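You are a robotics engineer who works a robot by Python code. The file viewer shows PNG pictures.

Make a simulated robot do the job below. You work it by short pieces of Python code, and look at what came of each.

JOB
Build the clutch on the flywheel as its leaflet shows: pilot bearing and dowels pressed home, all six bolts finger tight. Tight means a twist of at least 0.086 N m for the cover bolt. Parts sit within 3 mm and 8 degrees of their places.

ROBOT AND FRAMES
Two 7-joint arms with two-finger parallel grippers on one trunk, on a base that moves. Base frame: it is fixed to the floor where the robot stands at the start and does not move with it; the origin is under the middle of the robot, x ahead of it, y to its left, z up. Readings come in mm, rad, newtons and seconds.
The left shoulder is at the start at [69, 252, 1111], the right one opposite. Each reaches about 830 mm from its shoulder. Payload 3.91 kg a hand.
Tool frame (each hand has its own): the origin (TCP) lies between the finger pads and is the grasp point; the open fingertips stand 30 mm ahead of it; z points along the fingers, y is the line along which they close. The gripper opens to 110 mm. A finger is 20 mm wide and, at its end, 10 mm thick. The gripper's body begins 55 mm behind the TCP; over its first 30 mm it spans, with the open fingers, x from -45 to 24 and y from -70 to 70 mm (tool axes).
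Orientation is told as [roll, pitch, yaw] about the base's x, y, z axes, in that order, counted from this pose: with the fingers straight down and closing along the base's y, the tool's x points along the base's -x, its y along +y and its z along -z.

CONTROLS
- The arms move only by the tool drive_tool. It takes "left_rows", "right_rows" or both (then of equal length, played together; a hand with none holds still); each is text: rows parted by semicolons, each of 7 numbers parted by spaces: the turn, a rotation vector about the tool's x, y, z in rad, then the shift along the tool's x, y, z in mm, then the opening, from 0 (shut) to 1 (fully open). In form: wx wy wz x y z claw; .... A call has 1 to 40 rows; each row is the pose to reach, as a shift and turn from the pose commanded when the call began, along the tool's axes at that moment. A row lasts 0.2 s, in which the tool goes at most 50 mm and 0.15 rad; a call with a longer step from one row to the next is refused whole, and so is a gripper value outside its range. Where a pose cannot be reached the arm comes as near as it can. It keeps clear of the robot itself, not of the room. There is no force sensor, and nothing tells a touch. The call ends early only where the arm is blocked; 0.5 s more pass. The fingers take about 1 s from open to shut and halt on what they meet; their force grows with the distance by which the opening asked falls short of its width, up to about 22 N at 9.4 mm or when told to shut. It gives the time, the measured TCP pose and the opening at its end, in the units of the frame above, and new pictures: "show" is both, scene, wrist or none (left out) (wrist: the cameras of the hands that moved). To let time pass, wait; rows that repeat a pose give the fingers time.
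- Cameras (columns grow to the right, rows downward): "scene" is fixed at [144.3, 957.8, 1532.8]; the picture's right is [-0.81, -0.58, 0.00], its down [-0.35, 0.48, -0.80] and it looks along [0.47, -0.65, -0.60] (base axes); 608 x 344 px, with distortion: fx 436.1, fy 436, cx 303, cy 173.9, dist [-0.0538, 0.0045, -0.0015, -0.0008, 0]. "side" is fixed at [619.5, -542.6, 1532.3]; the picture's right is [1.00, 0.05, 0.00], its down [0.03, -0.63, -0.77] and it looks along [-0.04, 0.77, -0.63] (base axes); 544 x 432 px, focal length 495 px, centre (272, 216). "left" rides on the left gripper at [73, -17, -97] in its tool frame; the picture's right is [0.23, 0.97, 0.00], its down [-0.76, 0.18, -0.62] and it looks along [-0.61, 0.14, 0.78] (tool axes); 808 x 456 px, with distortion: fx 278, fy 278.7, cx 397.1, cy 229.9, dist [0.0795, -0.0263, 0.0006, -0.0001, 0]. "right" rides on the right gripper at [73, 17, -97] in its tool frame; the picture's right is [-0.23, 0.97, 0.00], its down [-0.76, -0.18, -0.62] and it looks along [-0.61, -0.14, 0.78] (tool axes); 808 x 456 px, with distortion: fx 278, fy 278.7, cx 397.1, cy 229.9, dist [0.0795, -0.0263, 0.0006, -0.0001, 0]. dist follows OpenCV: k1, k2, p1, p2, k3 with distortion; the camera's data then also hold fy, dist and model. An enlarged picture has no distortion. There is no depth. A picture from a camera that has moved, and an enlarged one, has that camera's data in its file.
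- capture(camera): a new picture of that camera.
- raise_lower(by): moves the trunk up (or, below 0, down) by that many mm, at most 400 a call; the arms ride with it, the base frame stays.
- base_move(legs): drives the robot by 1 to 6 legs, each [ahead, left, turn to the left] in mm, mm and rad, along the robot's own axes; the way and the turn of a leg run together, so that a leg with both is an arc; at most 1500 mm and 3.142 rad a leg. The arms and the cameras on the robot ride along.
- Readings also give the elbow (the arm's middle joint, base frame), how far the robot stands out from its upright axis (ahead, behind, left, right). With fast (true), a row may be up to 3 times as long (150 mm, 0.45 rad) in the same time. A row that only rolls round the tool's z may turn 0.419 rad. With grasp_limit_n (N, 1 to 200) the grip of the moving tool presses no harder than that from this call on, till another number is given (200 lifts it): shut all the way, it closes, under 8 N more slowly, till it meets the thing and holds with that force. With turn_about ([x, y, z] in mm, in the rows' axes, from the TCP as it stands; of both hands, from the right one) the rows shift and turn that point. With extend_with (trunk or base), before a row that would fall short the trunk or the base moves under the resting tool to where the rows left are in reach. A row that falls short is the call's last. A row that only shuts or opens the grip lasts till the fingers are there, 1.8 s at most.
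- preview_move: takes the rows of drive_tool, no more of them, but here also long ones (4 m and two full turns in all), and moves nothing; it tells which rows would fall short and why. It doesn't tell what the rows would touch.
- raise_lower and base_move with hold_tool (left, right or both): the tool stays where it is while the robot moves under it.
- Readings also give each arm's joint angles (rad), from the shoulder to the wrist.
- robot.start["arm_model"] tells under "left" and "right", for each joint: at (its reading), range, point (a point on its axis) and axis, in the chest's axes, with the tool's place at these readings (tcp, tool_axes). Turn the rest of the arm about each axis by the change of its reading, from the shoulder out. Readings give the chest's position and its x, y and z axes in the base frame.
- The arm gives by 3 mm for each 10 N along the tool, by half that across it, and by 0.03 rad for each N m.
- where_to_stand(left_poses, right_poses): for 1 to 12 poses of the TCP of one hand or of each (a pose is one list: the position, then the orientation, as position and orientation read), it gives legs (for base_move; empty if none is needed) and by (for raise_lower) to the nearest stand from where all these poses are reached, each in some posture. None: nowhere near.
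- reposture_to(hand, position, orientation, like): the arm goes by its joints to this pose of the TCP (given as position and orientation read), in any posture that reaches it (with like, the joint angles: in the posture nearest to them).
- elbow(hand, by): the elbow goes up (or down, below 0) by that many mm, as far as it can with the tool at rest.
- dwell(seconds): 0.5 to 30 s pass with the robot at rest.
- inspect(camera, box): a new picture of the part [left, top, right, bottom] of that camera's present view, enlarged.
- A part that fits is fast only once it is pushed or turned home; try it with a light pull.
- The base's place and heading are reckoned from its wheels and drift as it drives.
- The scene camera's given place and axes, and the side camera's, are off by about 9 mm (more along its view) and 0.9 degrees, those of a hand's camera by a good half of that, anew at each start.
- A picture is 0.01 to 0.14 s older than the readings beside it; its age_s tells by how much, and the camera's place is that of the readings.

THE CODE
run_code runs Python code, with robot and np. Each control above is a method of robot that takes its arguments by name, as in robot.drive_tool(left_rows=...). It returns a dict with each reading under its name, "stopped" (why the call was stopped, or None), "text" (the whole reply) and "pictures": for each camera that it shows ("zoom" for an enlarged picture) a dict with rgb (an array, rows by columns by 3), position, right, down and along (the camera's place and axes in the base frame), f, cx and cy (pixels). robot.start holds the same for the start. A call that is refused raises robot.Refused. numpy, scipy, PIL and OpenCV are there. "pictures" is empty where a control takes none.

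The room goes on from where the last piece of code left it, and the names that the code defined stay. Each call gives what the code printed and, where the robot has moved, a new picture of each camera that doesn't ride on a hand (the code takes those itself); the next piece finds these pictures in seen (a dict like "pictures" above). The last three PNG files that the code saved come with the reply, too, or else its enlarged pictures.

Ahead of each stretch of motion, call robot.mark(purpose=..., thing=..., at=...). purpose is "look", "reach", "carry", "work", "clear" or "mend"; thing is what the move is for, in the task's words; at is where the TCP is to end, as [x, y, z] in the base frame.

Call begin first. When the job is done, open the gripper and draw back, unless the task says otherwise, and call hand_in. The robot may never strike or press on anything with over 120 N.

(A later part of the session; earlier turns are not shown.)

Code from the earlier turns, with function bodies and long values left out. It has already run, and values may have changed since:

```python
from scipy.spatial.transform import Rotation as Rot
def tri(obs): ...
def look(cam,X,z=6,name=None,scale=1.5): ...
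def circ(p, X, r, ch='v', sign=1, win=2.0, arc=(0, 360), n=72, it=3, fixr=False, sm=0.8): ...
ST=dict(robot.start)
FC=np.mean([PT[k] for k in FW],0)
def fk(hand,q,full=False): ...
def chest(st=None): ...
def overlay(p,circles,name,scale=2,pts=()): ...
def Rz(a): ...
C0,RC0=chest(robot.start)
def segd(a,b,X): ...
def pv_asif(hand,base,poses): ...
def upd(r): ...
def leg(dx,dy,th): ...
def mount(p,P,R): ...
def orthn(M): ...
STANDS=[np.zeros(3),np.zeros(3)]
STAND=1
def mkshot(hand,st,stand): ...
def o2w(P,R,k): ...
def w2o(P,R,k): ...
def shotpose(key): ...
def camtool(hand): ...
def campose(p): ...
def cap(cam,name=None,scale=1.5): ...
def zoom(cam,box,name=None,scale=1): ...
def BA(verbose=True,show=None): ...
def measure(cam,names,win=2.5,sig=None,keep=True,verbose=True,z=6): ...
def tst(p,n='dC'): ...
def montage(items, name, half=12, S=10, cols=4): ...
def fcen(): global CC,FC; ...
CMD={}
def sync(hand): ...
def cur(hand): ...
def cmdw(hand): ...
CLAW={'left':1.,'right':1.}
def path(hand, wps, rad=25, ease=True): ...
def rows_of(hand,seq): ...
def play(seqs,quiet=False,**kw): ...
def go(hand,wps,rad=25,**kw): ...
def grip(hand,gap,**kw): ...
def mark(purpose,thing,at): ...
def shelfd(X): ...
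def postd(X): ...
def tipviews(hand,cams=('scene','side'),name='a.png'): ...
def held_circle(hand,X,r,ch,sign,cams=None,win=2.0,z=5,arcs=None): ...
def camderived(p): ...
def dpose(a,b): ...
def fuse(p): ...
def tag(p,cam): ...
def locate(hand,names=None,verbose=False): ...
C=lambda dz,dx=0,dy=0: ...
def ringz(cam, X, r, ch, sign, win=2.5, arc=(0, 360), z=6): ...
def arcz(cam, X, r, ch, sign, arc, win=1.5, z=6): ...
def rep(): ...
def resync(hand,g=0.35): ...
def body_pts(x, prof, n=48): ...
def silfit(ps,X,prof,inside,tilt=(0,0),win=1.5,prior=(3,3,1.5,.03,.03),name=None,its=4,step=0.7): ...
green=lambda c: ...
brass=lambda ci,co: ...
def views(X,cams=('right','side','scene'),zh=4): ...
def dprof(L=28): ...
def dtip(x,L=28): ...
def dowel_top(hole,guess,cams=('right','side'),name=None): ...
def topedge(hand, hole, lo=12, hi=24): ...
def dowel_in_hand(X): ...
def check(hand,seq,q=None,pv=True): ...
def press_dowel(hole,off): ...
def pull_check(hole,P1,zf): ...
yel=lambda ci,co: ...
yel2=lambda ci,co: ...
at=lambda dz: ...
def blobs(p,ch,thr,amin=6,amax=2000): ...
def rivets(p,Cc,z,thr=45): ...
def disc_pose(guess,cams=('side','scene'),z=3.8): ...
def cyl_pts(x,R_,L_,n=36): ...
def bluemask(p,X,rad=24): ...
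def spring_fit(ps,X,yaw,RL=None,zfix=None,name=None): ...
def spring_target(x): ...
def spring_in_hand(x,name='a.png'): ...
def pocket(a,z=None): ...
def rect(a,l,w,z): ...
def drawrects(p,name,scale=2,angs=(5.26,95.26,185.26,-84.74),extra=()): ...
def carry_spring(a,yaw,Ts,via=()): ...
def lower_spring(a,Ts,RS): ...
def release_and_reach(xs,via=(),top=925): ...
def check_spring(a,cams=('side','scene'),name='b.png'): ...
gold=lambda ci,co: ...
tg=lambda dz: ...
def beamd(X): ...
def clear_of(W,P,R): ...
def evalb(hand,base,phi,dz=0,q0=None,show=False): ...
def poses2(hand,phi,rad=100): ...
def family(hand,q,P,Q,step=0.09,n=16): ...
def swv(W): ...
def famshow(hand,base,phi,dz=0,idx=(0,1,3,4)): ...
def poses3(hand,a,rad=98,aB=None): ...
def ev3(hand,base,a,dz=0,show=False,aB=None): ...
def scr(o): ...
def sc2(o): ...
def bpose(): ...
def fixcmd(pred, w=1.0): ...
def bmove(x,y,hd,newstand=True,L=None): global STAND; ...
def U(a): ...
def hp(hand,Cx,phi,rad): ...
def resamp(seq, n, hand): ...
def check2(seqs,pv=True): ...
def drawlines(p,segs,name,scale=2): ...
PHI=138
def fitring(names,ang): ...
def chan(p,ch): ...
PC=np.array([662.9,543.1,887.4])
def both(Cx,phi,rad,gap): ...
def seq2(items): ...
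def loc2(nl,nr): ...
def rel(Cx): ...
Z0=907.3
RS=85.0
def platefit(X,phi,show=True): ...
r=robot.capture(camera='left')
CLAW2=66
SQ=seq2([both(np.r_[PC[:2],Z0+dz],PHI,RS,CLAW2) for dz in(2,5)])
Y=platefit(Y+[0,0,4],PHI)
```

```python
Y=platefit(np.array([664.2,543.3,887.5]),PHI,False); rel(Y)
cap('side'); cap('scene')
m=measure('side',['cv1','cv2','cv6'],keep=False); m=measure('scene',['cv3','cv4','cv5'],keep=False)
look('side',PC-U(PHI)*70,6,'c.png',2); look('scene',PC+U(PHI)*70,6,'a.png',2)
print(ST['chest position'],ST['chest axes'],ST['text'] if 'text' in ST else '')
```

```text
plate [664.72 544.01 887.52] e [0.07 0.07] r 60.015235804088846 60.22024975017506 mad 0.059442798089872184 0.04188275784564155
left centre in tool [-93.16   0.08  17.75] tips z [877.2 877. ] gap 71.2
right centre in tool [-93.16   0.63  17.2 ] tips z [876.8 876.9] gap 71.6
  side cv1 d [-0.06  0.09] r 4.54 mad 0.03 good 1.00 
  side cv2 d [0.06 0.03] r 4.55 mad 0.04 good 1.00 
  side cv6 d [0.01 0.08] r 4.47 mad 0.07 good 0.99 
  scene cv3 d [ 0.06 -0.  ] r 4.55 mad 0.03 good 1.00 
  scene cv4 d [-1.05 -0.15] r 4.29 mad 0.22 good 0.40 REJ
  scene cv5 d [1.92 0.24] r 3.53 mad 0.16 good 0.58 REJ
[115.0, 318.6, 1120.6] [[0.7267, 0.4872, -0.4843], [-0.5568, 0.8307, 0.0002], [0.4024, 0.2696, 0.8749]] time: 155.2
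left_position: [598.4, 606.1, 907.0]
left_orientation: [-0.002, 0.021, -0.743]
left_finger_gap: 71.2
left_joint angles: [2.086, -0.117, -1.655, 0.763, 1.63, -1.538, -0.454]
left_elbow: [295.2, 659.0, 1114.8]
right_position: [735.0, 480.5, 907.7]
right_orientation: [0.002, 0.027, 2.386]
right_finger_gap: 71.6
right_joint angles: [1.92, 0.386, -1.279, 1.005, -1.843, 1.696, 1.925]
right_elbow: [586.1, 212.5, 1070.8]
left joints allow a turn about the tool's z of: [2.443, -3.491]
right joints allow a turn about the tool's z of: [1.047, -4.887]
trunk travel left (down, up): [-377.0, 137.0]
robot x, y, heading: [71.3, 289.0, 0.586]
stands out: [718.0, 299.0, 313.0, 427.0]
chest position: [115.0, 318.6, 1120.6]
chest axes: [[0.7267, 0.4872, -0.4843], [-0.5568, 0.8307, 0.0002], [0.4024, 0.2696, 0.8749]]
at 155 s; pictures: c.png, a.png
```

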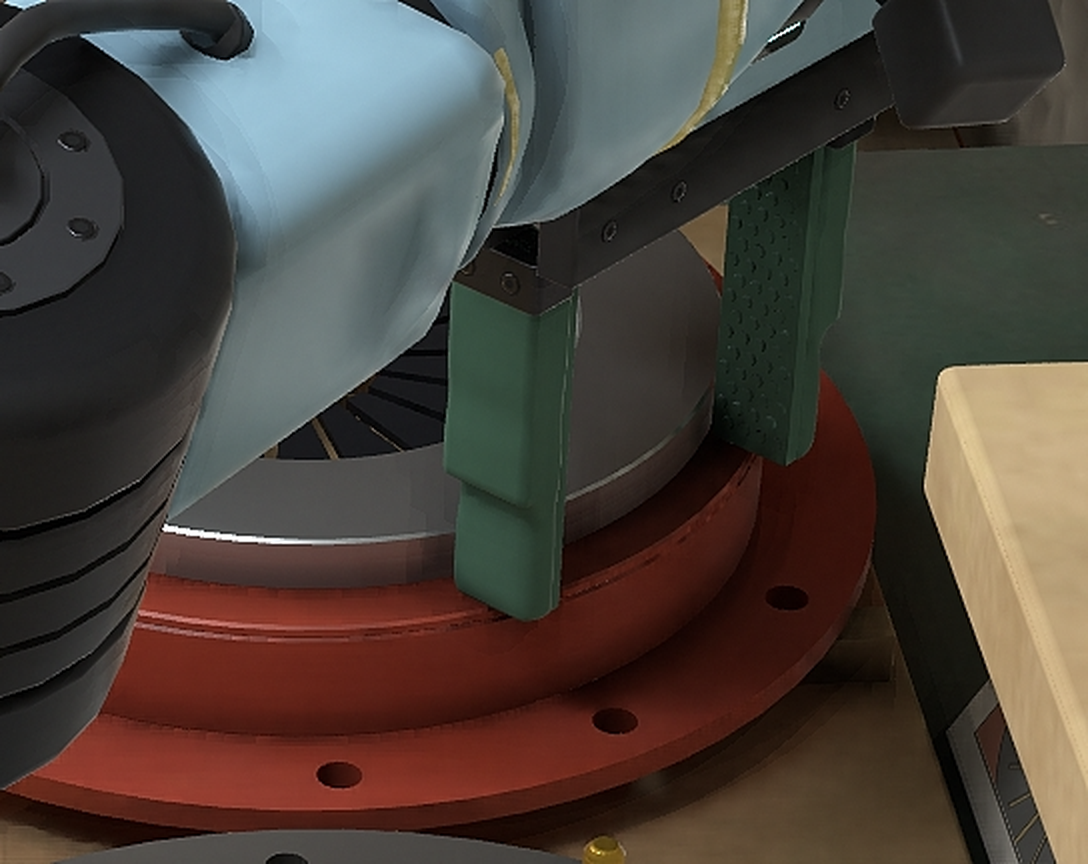

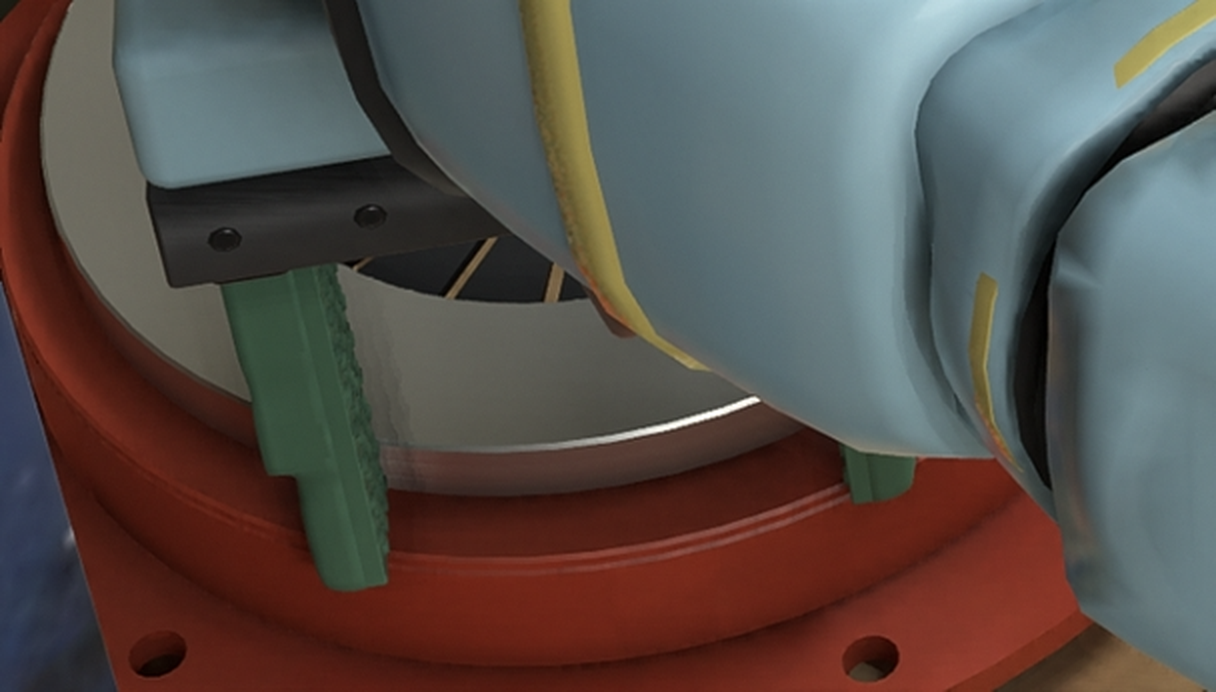

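```python
SQ=seq2([both(np.r_[PC[:2],Z0+dz],PHI,RS,CLAW2) for dz in(8,11)])
play(SQ)
loc2(['cv3','cv4','cv5','cv9'],['cv1','cv6','b1'])
def platepred():
    return np.mean([cur(h_)[0]+cur(h_)[1]@[-93.1,0.3,17.5] for h_ in('left','right')],0)
Y=platefit(platepred(),PHI); rel(Y); print(ST['chest position'])
```

```text
left t 156.1 at [596.72 605.74 911.5 ] err [-2.97  5.79 -6.8 ] mrad [14.9 16.2 -3.7] gap 71.2 q [ 2.09 -0.12 -1.65  0.76  1.63 -1.54 -0.46] elb [ 297.  662. 1114.]
right t 156.1 at [735.33 481.24 913.4 ] err [ 9.22 -5.05 -4.9 ] mrad [-21.3 -15.7 -14.4] gap 71.0 q [ 1.93  0.38 -1.28  1.   -1.84  1.71  1.93] elb [ 588.  214. 1075.]
located by ['cv3', 'cv4', 'cv5', 'cv9'] d [-0.88  0.35 -0.57 -0.02  2.5   4.51] rms 0.06 true-cmd [-4.2   6.06 -6.89 14.41 18.31 -0.2 ]
located by ['cv1', 'cv6', 'b1'] d [-1.98 -0.39  0.18 -0.38  0.33  0.63] rms 0.01 true-cmd [  7.    -5.08  -5.11 -20.18 -14.37 -14.99]
plate [664.12 544.18 892.58] e [0.05 0.05] r 59.1706325127605 60.73377865252268 mad 0.10826722112889797 0.06304368811965588
left centre in tool [-92.77  -0.02  16.67] tips z [881.2 881.1] gap 71.2
right centre in tool [-93.88   0.59  18.34] tips z [882.7 883.2] gap 71.0
[115.1, 318.6, 1120.7]
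at 156 s; pictures: scene, side, a.png, b.png
```

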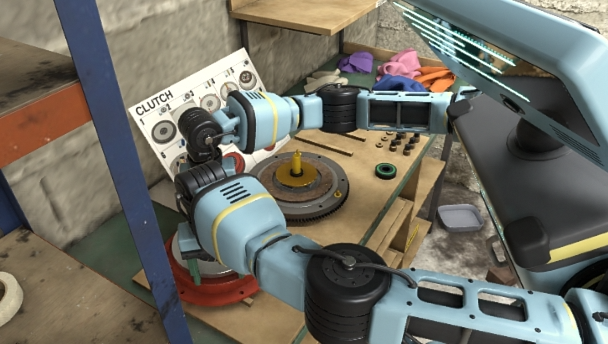

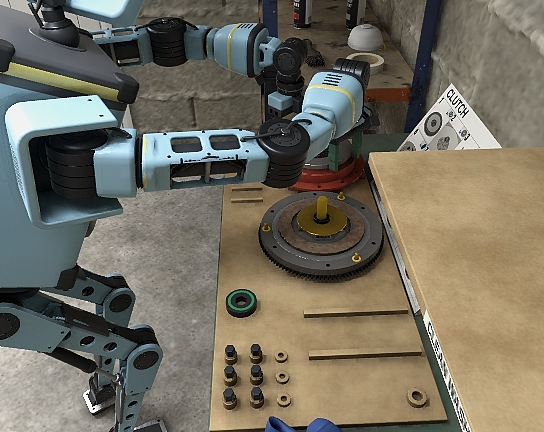

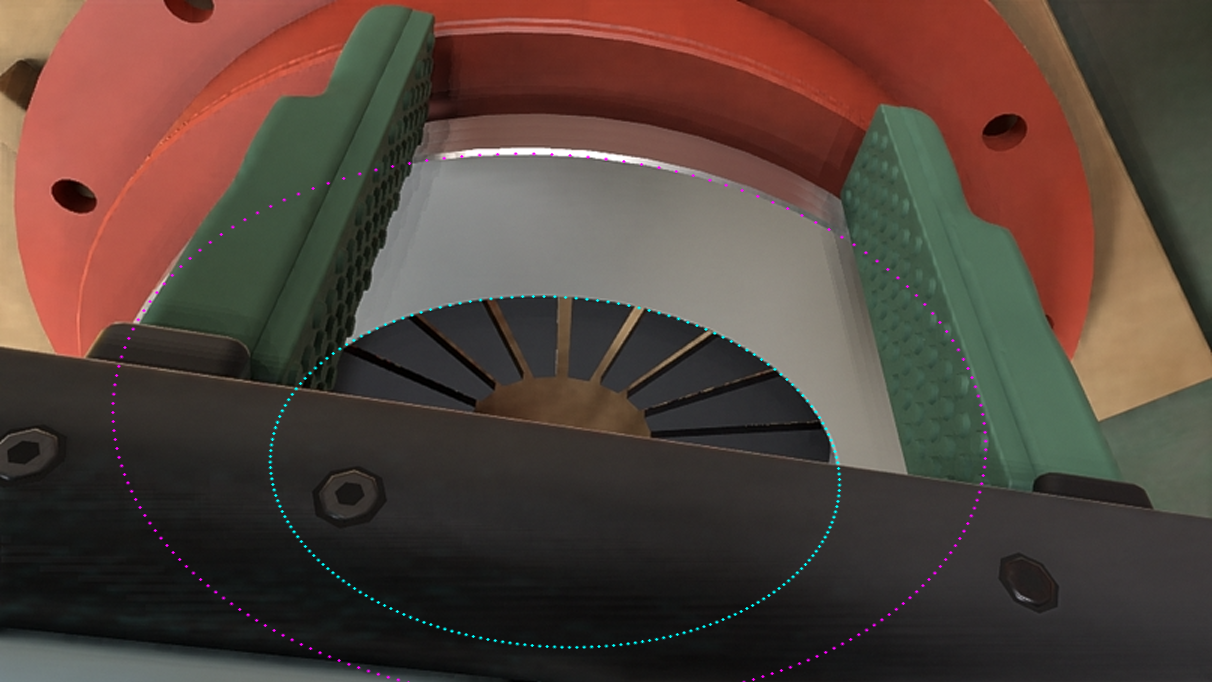

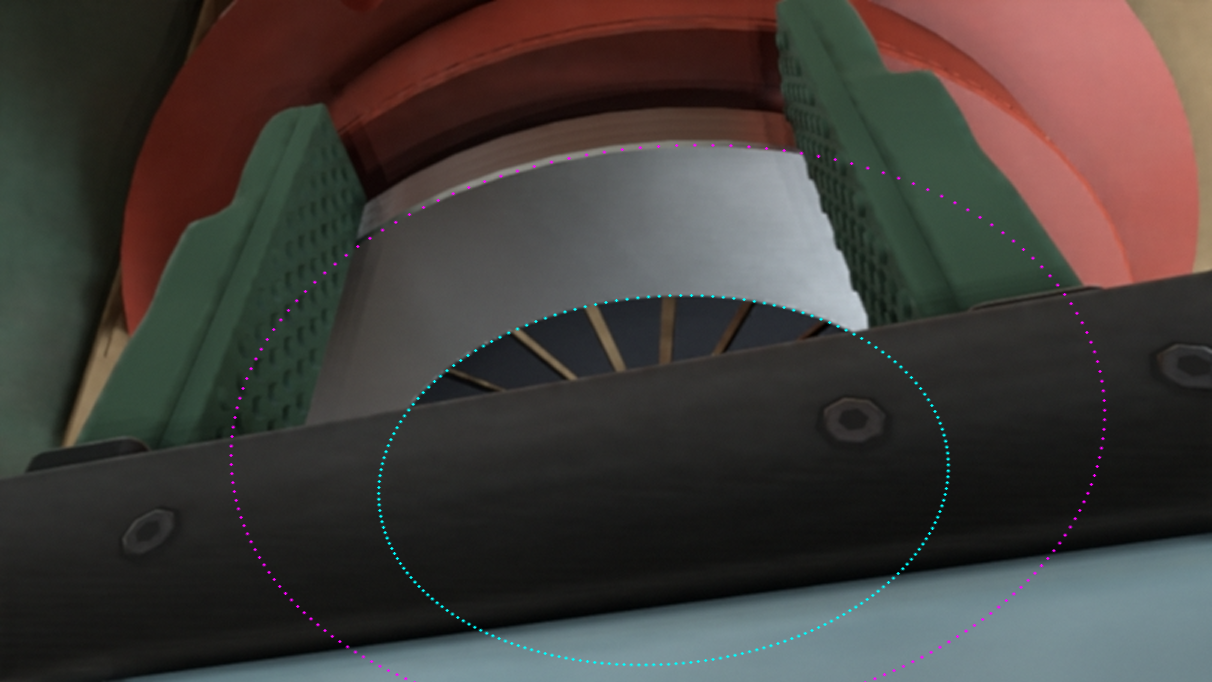

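```python
C_old=dict(CMD)
r=bmove(0,0,0,newstand=False,L=[0.,0.,-0.01])
loc2(['cv3','cv4','cv5','cv9'],['cv1','cv6','b1'])
Y=platefit(platepred(),PHI); rel(Y); print(ST['chest position'])
```

```text
cmd fix [ 1.7  -2.23 -4.59]
left at [602.1 600.8 911.2] err [-2.48  6.43 -7.1  13.58 17.42 -2.1 ] gap 71.2 q [ 2.09 -0.12 -1.65  0.76  1.63 -1.54 -0.46]
right at [737.5 472.5 914. ] err [  8.75  -5.76  -4.3  -20.9  -11.88 -13.79] gap 71.0 q [ 1.93  0.38 -1.28  1.   -1.84  1.71  1.93]
leg [ 0.    0.   -0.01] base [68.5, 289.0, 0.579] t 156.7 chest [115.4, 316.3, 1121.8] None
located by ['cv3', 'cv4', 'cv5', 'cv9'] d [-0.81  0.03  0.17 -0.04  1.74  2.01] rms 0.06 true-cmd [-3.13  6.57 -6.81 14.35 18.61 -0.36]
located by ['cv1', 'cv6', 'b1'] d [-0.76  1.24 -0.07  0.19 -0.06 -0.03] rms 0.03 true-cmd [  7.9   -4.56  -4.95 -19.58 -12.01 -14.71]
plate [667.08 538.43 892.8 ] e [0.09 0.09] r 59.02953999678263 60.91798420085374 mad 0.11035274221216795 0.07081126134453797
left centre in tool [-92.63   0.08  16.53] tips z [881.3 881.2] gap 71.2
right centre in tool [-93.86   0.54  18.48] tips z [882.9 883.4] gap 71.0
[115.4, 316.3, 1121.8]
at 157 s; pictures: scene, side, a.png, b.png
```

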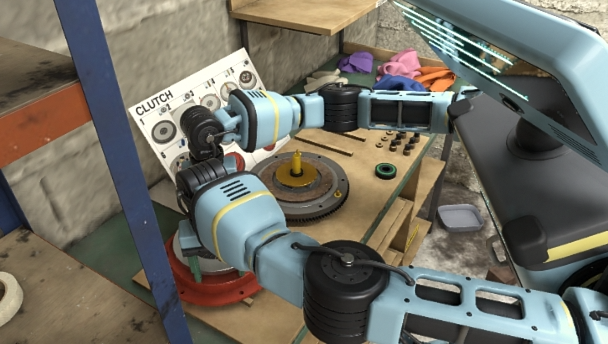

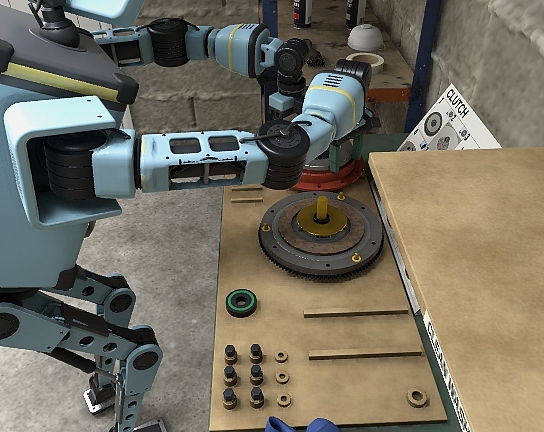

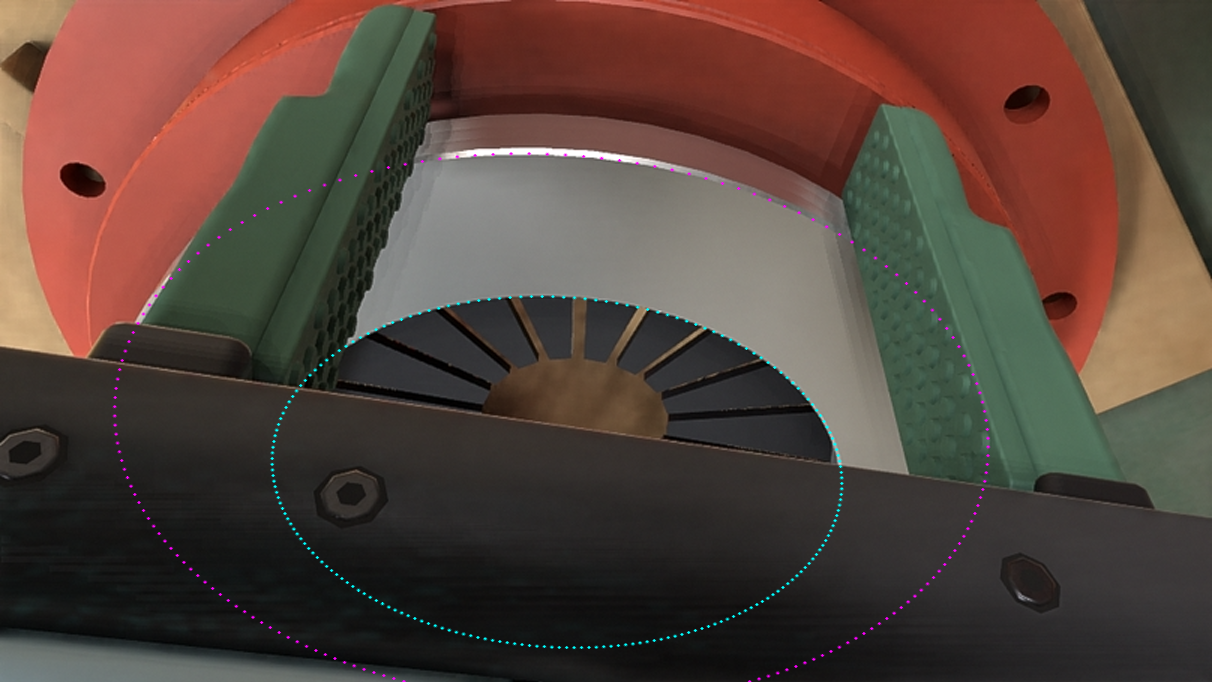

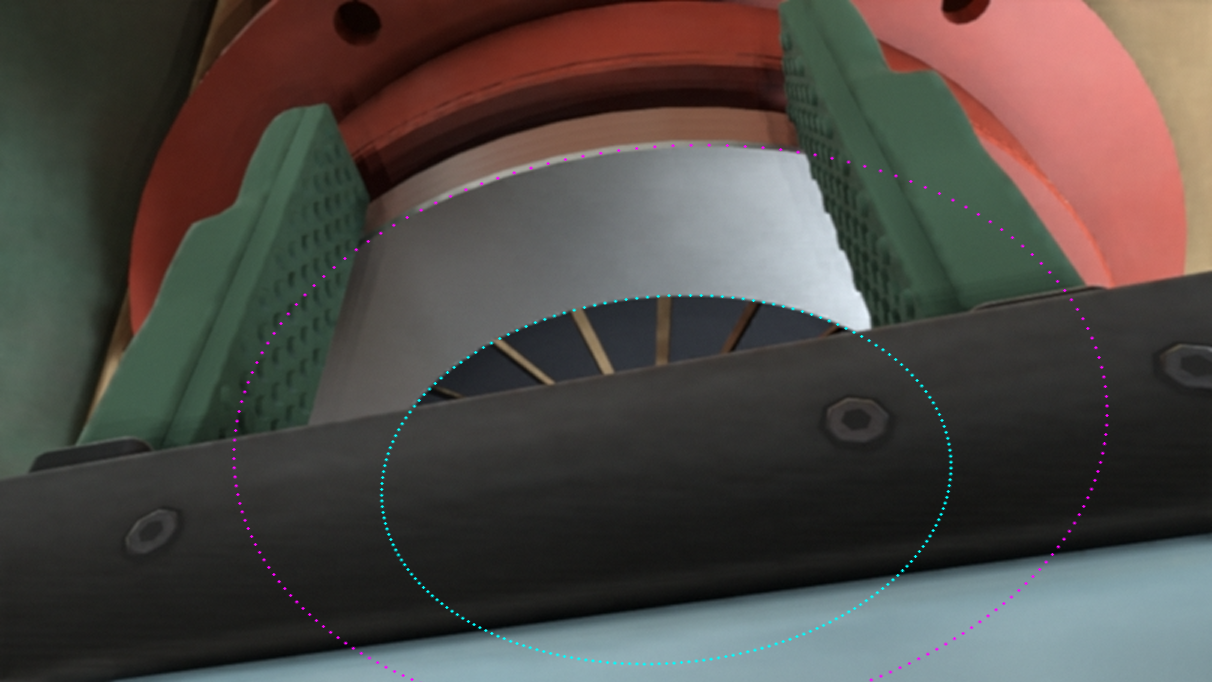

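```python
def partseq(wps,rad=25,gap=None,tilt=None):
    # wps: (centre of the two commanded TCPs, turn in deg from now, speed)
    cm={h_:cmdw(h_) for h_ in('left','right')}; M=(cm['left'][0]+cm['right'][0])/2
    CMD['part']=w2o(M,np.eye(3),STANDS[STAND]); CLAW['part']=0
    s=path('part',[(P,Rz(d) if np.isscalar(d) else d,None,v) for P,d,v in wps],rad,wmax=0.07)
    return {h_:[(P+R@(cm[h_][0]-M),R@cm[h_][1],CLAW[h_] if gap is None else gap/110) for P,R,_ in s] for h_ in cm}
def mid(): return (cmdw('left')[0]+cmdw('right')[0])/2
def basew():
    c,Rc=o2w(*chest(),STANDS[STAND]); t=np.degrees(np.arctan2(Rc[1,0],Rc[0,0])); return c-Rz(t)@[C0[0]+1.2,0,c[2]],t
def ridecheck(qs,A,tA,B,tB,n=8):
    c,Rc=o2w(*chest(),STANDS[STAND]); L=leg(*(Rz(-tA)@(B-A))[:2],tB-tA)
    for h_,q in qs.items():
        p,R,pts,ax=fk(h_,q,True); out=[]
        for s in np.linspace(0,1,n):
            th=L[2]*s; V=np.array([[np.sin(th),-(1-np.cos(th))],[1-np.cos(th),np.sin(th)]])/L[2] if abs(L[2])>1e-6 else np.eye(2)*s
            d=Rz(tA)@np.r_[V@L[:2],0]; D=Rz(np.degrees(th)); T=lambda X:(X-A)@D.T+A+d
            a,b,_=clear_of(T(pts@Rc.T+c),T(Rc@p+c),D@Rc@R); out.append((round(a),round(b)))
        print(h_,out,'end',T(Rc@p+c).round(0))
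    return L
A,tA=basew(); print(A,tA)
B=np.array([80,360,0.]); tB=10
off=mid()-Y; print(off)
Mt=A+Rz(tA-tB)@(np.r_[FC[:2],0]-B); Mt[:2]+=off[:2]; Mt[2]=963+off[2]; print(Mt)
M0=mid()
SQ=partseq([(M0+[-2,-8,22],0,14),(Mt,0,22)],rad=20)
qs=check2(SQ)
L=ridecheck(qs,A,tA,B,tB); print(L)
print(ev3('left',(80,360,10),114)[3:].round(2).tolist(),ev3('right',(80,360,10),-66)[3:].round(2).tolist())
```

```text
[ 69.38 282.19   0.  ] 33.6733949531037
[-2.19 -1.68 25.5 ]
[649.74 426.26 988.5 ]
left rows 8 shelf 395 post 37 margin 0.17 err 0 q [ 2.21 -0.23 -1.56  0.9   1.69 -1.63 -0.2 ] elbow [ 310.  618. 1156.]
right rows 8 shelf 55 post 175 margin 0.29 err 0 q [ 2.16  0.76 -1.51  1.47 -1.52  1.7   2.04] elbow [ 601.   83. 1137.]
every row is in reach
left [(395, 113), (376, 118), (357, 117), (336, 112), (314, 111), (291, 109), (269, 105), (247, 105)] end [635. 337. 989.]
right [(55, 297), (52, 324), (54, 351), (55, 378), (51, 406), (45, 434), (37, 462), (30, 489)] end [703. 181. 989.]
[39.077948769496544, 68.76361794398268, -0.4131786870566682]
[[74.79, 0.27, 0.0, 587.02, 1.03], [85.44, 0.23, 0.0, 591.0, 1.0]] [[28.27, 0.3, 0.01, 523.71, 1.43], [44.65, 0.44, 0.0, 519.08, 1.45]]
at 157 s; pictures: scene, side
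```

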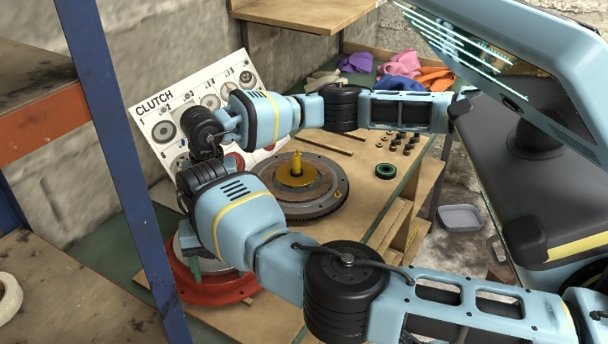

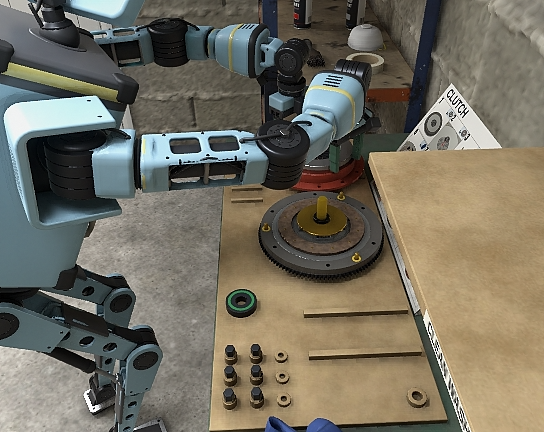

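```python
play(SQ)
Y=platefit(platepred(),PHI); rel(Y); print(ST['chest position'])
print('sep',np.linalg.norm(cur('left')[0]-cur('right')[0]))
```

```text
left t 159.1 at [585.75 491.26 982.5 ] err [-1.43  7.41 -6.  ] mrad [17.  19.7  0.9] gap 70.5 q [ 2.15 -0.24 -1.49  0.89  1.59 -1.7  -0.2 ] elb [ 312.  622. 1140.]
right t 159.1 at [720.68 363.73 984.6 ] err [ 8.4  -4.98 -3.9 ] mrad [-23.  -15.4 -16.8] gap 71.1 q [ 2.01  0.75 -1.29  1.45 -1.67  1.82  2.03] elb [ 600.   87. 1106.]
plate [652.48 428.55 963.62] e [0.97 0.97] r 60.11544403242321 60.99048585215137 mad 0.06326905192549859 0.02325365033021143
left centre in tool [-92.19  -0.51  15.93] tips z [951.8 951.7] gap 70.5
right centre in tool [-94.09   0.11  17.89] tips z [953.5 953.9] gap 71.1
[113.7, 317.0, 1122.1]
sep 185.3230315947157
at 159 s; pictures: scene, side, a.png, b.png
```

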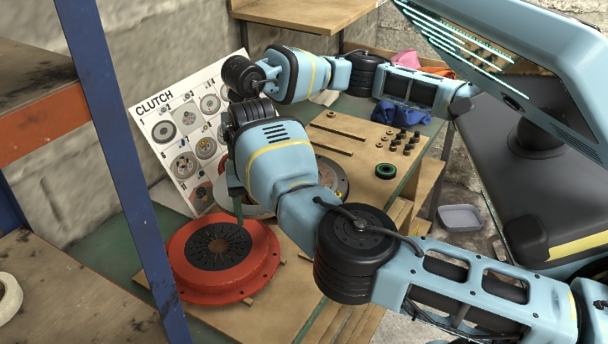

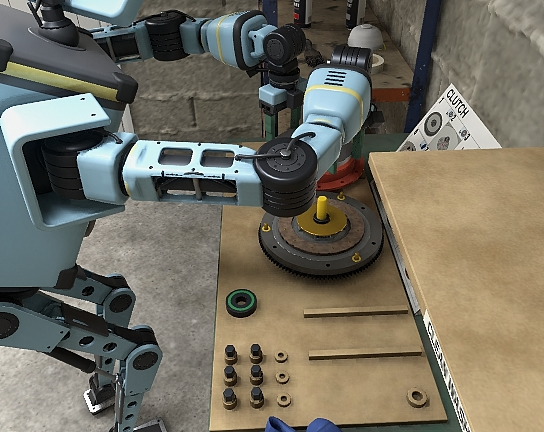

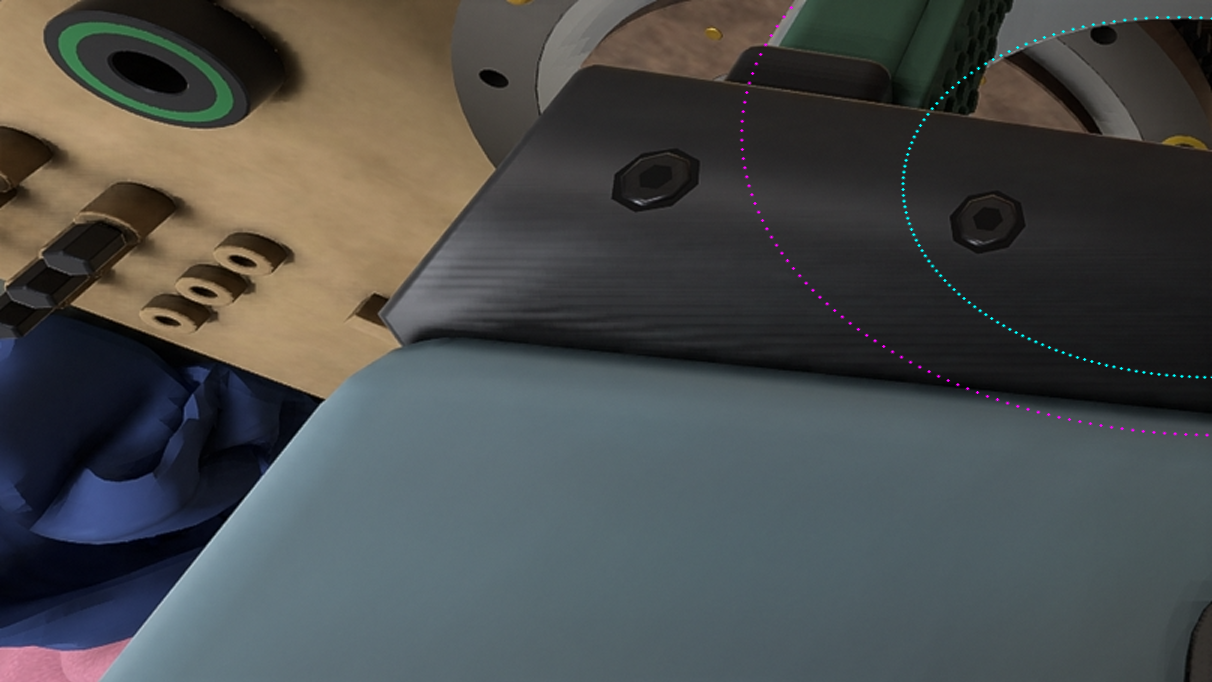

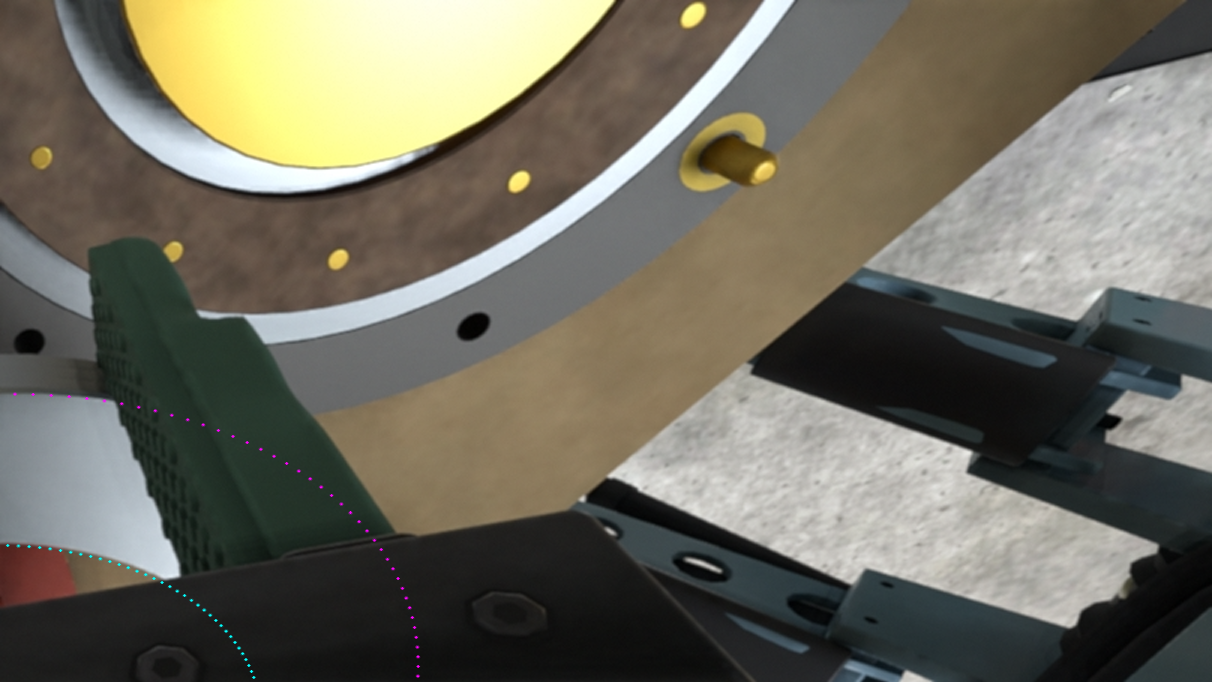

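```python
loc2(['cv3','cv4','cv5','b0','dC','b5'],['b0','b1','dC','dA','b2','rv4','rv5','rv6'])
Y=platefit(platepred(),PHI,False); rel(Y)
A,tA=basew(); print(A,tA)
# base goal such that the plate ends over the flywheel
tB=10; Bn=np.r_[FC[:2],0]-Rz(tB-tA)@(np.r_[Y[:2],0]-A); print(Bn)
qs={h_:np.array(ST[h_+'_joint angles']) for h_ in('left','right')}
L=ridecheck(qs,A,tA,Bn,tB); print(L)
assert Y[2]-12>948
r=bmove(0,0,0,L=L)
PH2=PHI+tB-tA-0.57
cap('left','a.png'); cap('right','b.png');
```

```text
located by ['cv3', 'cv4', 'cv5', 'b0', 'dC', 'b5'] d [-1.21 -0.74 -0.63  0.8   0.58 -1.27] rms 0.09 true-cmd [-3.07  6.49 -7.13 18.08 20.86 -1.05]
located by ['b0', 'b1', 'dC', 'dA', 'b2', 'rv4', 'rv5', 'rv6'] d [-0.53 -0.19 -1.11  0.84  1.6   1.25] rms 0.07 true-cmd [  7.56  -4.74  -5.62 -20.9  -14.3  -15.96]
plate [651.86 427.56 962.52] e [0.12 0.12] r 58.87608590001345 61.097410405917536 mad 0.11681415109107718 0.0998909575410778
left centre in tool [-92.82  -0.18  16.29] tips z [951.1 951.1] gap 70.5
right centre in tool [-93.57   0.63  18.05] tips z [952.4 952.9] gap 71.1
[ 67.69 282.86   0.  ] 33.69751121041536
[ 78.98 361.87   0.  ]
left [(403, 111), (383, 116), (361, 116), (339, 111), (316, 109), (294, 108), (272, 104), (250, 104)] end [635. 345. 981.]
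right [(67, 299), (63, 326), (64, 353), (62, 381), (54, 409), (46, 438), (37, 466), (29, 494)] end [708. 173. 983.]
[40.16950404467848, 69.62348235885483, -0.4135995951500147]
cmd fix [-5.18 -1.65  0.84]
left at [635.3 344.7 981.6] err [ 1.02  7.39 -6.9  27.07 10.46 -0.97] gap 70.5 q [ 2.15 -0.24 -1.49  0.89  1.59 -1.7  -0.2 ]
right at [707.4 173.  983.8] err [  6.33  -7.98  -4.7  -27.61  -3.94 -16.65] gap 71.1 q [ 2.01  0.75 -1.29  1.45 -1.67  1.82  2.03]
leg [40.17 69.62 -0.41] base [85.0, 370.9, 0.165] t 161.1 chest [134.5, 375.6, 1121.9] None
at 161 s; pictures: scene, side, a.png, b.png
```

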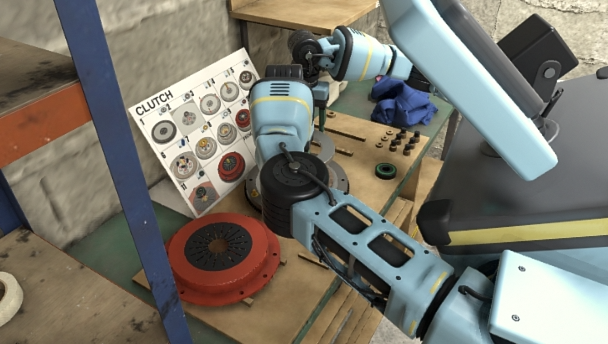

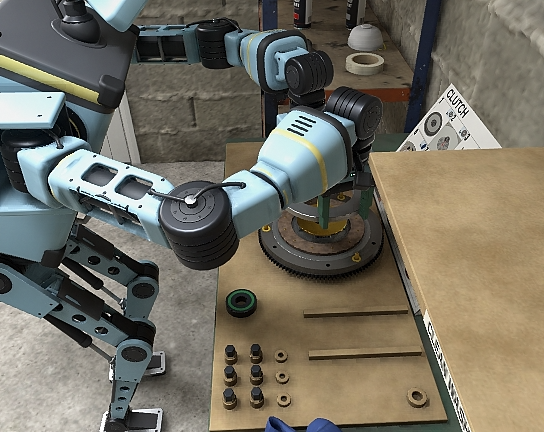

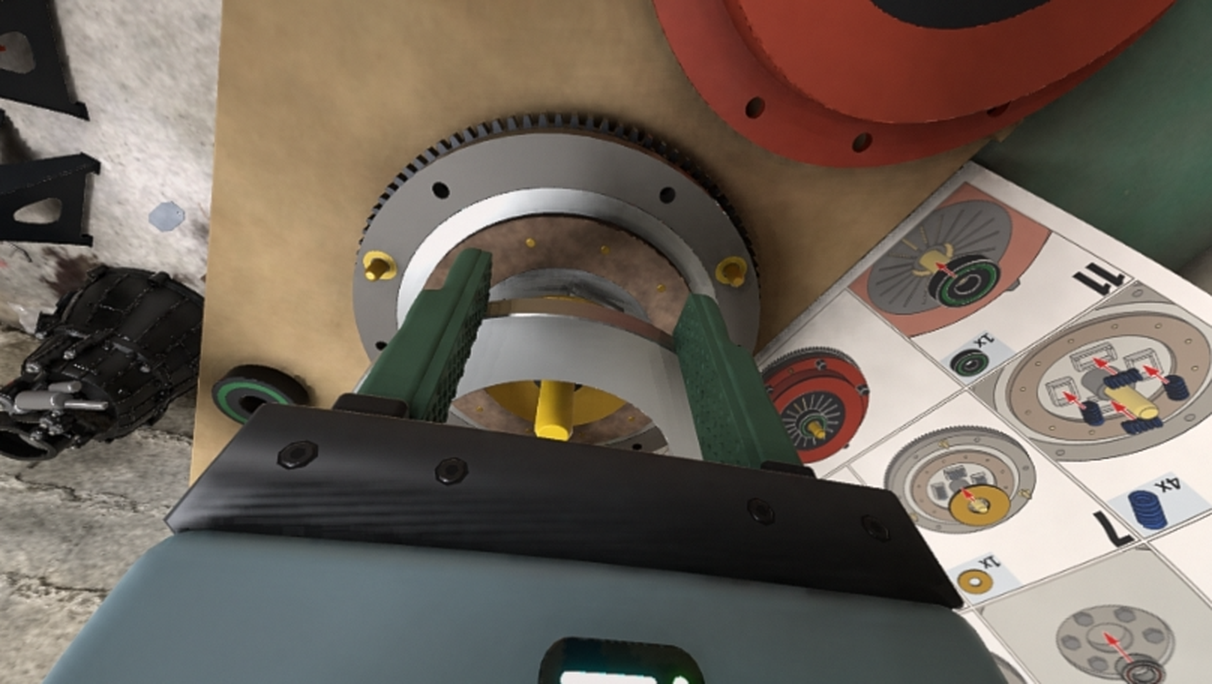

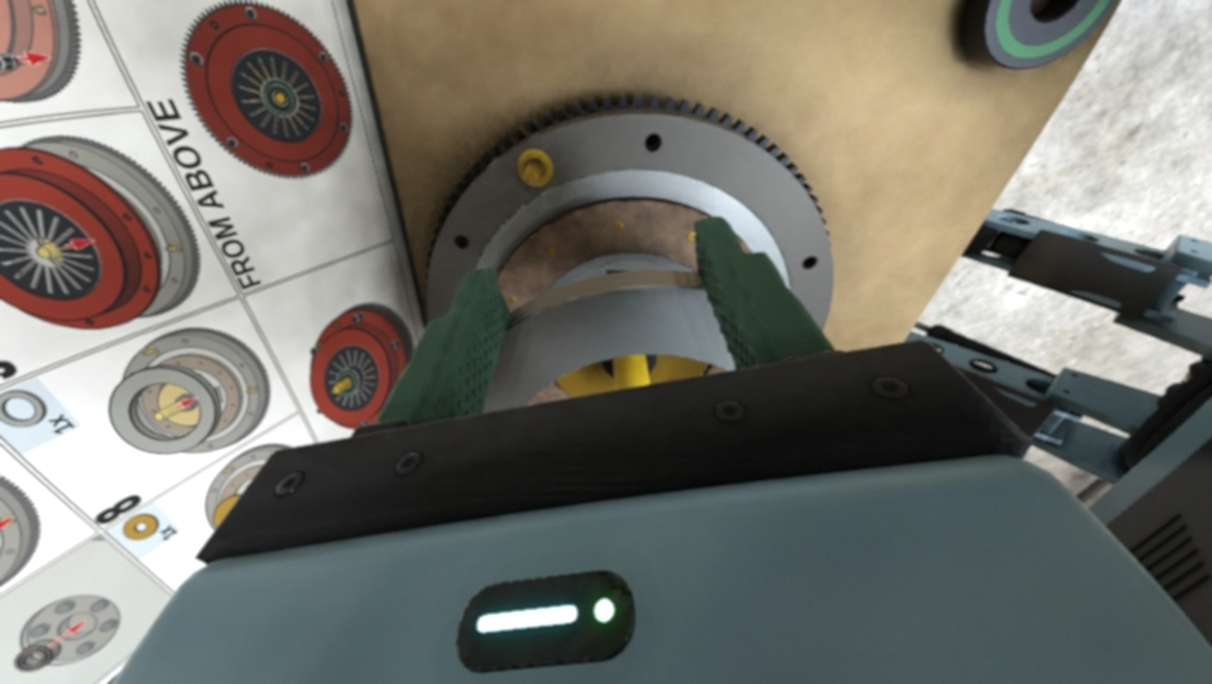

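```python
mL=measure('left',['dA','dC','b0','b1','cv1','cv5'],win=3,keep=True)
mR=measure('right',['dB','b3','b4','b5'],win=3,keep=True)
BA(show=[]); print(fcen())
Y=platefit(platepred(),PH2,False); rel(Y); print('off',Y-FC)
for h_ in('left','right'): print(h_,dpose(cur(h_),cmdw(h_)))
```

```text
left dA d [1.01 1.44] r 8.77 mad 0.02 good 0.85 
  left dC d [0.89 1.09] r 8.76 mad 0.01 good 0.88 
  left b0 d [0.72 1.16] r 4.20 mad 0.02 good 1.00 
  left b1 d [0.73 1.31] r 4.22 mad 0.02 good 1.00 
  left cv1 d [0.52 1.45] r 4.62 mad 0.02 good 0.94 
  right dB d [0.88 1.24] r 8.76 mad 0.02 good 1.00 
  right b3 d [0.76 1.25] r 4.17 mad 0.02 good 1.00 
  right b4 d [0.86 1.12] r 4.18 mad 0.02 good 1.00 
  right b5 d [0.66 1.01] r 4.15 mad 0.02 good 1.00 
scene [ 6.86 -6.26  5.68] [-0.3  -0.74  0.07] rms 0.11
side [-1.94 -3.6  -6.73] [ 0.6  -0.26  0.72] rms 0.21
left [ 2.84 -3.97 -7.63] [-0.29 -0.07  0.35] 
right [-0.48  5.42 -4.91] [-0.29  0.04  0.33] 
stands [array([ 0.68, -0.83,  4.79]), array([0.31, 0.4 , 7.18]), array([-0.41, -0.82,  5.25])]
('left', 0.0) [ 0.06  0.1  -0.34 -0.18 -1.16  0.14] rms 0.22
('left', 136.2) [-0.55  0.31 -0.69  0.43  0.3  -0.73] rms 0.04
('left', 161.1) [ 0.   -0.12 -0.19 -0.2   0.86 -0.23] rms 0.04
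('right', 0.0) [-0.02 -0.03 -0.11  0.53 -0.21 -0.53] rms 0.16
('right', 8.8) [-0.16  0.16 -0.04  0.81 -0.87 -0.76] rms 0.03
('right', 12.7) [ 0.24  0.48 -0.16  0.47  0.3  -0.85] rms 0.05
('right', 14.7) [ 0.13 -0.56 -0.23 -0.2  -0.18 -0.03] rms 0.02
('right', 17.4) [-0.59 -0.5   0.32 -0.1   0.25  0.04] rms 0.01
('right', 26.3) [ 0.38  0.43  1.2   0.1  -0.21  0.13] rms 0.01
('right', 133.4) [ 0.01  0.48  0.47  0.02 -0.5  -0.89] rms 0.10
('right', 136.2) [ 0.55 -0.78 -0.22 -0.33 -0.75  1.67] rms 0.01
('right', 161.1) [-0.    0.12 -0.07  0.19 -0.4   0.19] rms 0.01
[672.12 259.51 865.16]
plate [671.04 258.38 962.74] e [0. 0.] r 59.17468267643427 60.4291348864986 mad 0.11036397955744093 0.0688787638078594
left centre in tool [-92.74  -0.25  16.33] tips z [951.3 951.3] gap 70.5
right centre in tool [-93.9    0.54  18.19] tips z [952.9 953.3] gap 71.1
off [-1.08 -1.13 97.57]
left [ 1.27  6.9  -6.9  25.06 11.07 -1.72]
right [  6.24  -8.01  -5.17 -25.36  -5.84 -17.  ]
at 161 s; pictures: 1212_zoom.png, 1213_zoom.png, 1214_zoom.png
```

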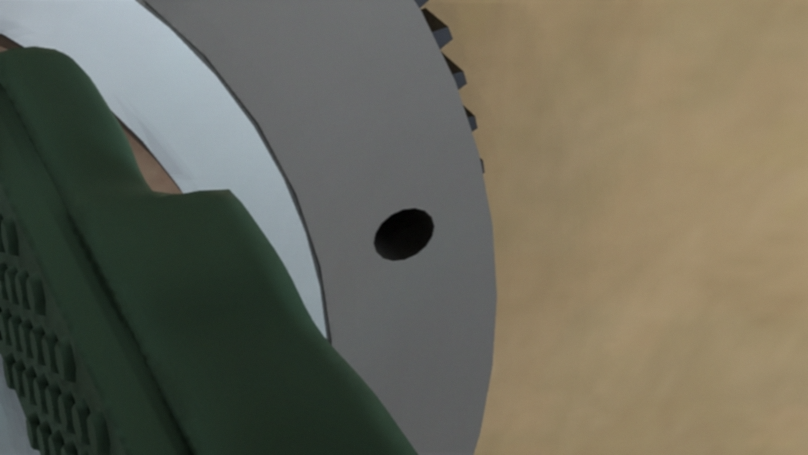

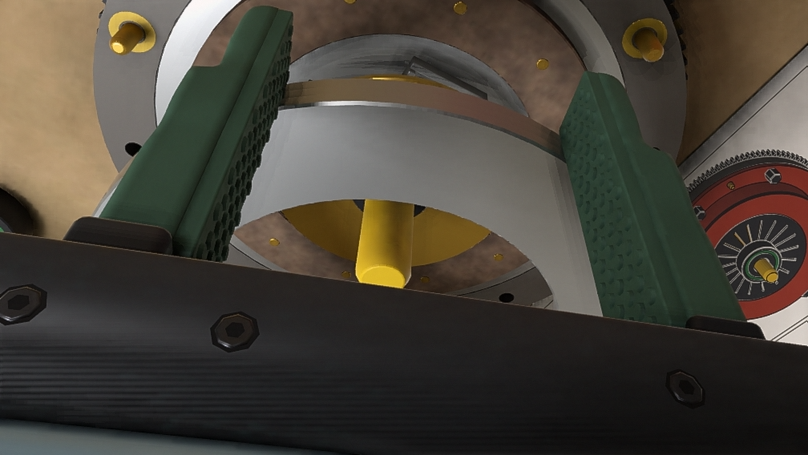

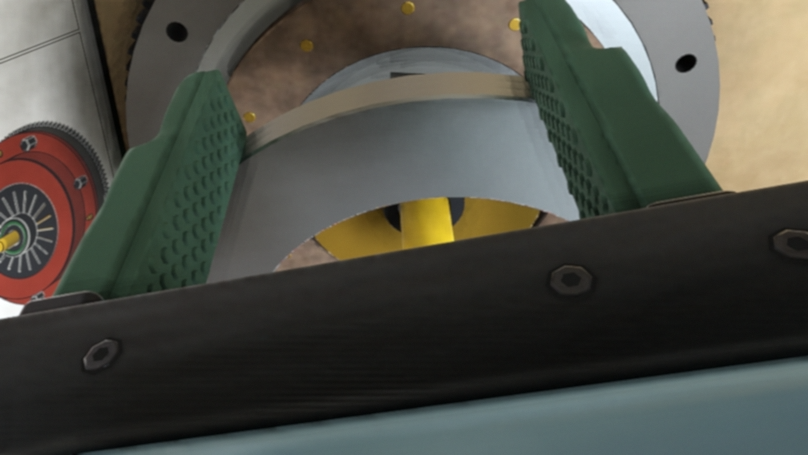

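```python
M0=mid(); Mt=M0+[0.85,1.6,-74]
lev=Rot.from_rotvec(np.cross(U(PH2),[0,0,1])*0.009).as_matrix()
print((lev@(U(PH2)*90))[2])
SQ=partseq([(Mt,0,17)])
for h_,s in(('left',0.85),('right',-0.85)):
    n=len(SQ[h_]); SQ[h_]=[(P+[0,0,s*(i+1)/n],R,c) for i,(P,R,c) in enumerate(SQ[h_])]
check2(SQ)
play(SQ)
NL=['dA','dC','b0','b1']; NR=['dB','b3','b4','b5']
loc2(NL,NR)
Y=platefit(platepred(),PH2,True); rel(Y); print('off',Y-FC)
```

```text
0.8099890650442867
left rows 6 shelf 247 post 98 margin 0.17 err 0 q [ 2.06 -0.22 -1.57  0.93  1.56 -1.56 -0.18] elbow [ 439.  577. 1108.]
right rows 6 shelf 33 post 478 margin 0.25 err 0 q [ 1.99  0.77 -1.47  1.49 -1.63  1.61  2.05] elbow [ 484.  -37. 1094.]
every row is in reach
left t 162.7 at [635.03 346.1  908.9 ] err [ 0.76  8.2  -6.45] mrad [23.9 10.2 -2. ] gap 70.5 q [ 2.03 -0.22 -1.54  0.92  1.5  -1.6  -0.2 ] elb [ 441.  578. 1098.]
right t 162.7 at [708.54 172.38 908.7 ] err [ 6.58 -9.57 -4.95] mrad [-26.8  -5.8 -16.6] gap 71.1 q [ 1.89  0.75 -1.33  1.46 -1.74  1.69  2.03] elb [ 481.  -31. 1074.]
located by ['dA', 'dC', 'b0', 'b1'] d [ 0.46 -0.6  -0.19 -0.5   1.    1.73] rms 0.02 true-cmd [ 1.4   6.93 -6.33 23.49 10.73 -1.43]
located by ['dB', 'b3', 'b4', 'b5'] d [ 0.14  0.92 -0.27  0.38  0.11  0.43] rms 0.02 true-cmd [  6.45  -7.99  -5.93 -26.    -6.11 -15.86]
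plate [672.5  259.21 888.63] e [0.14 0.14] r 60.393955361743494 59.59191810002811 mad 0.049806573093714945 0.077049780081758
left centre in tool [-93.68  -0.14  17.97] tips z [878.8 878.7] gap 70.5
right centre in tool [-92.98   0.38  16.65] tips z [877.3 877.6] gap 71.1
off [ 0.39 -0.3  23.47]
at 163 s; pictures: scene, side, a.png, b.png
```

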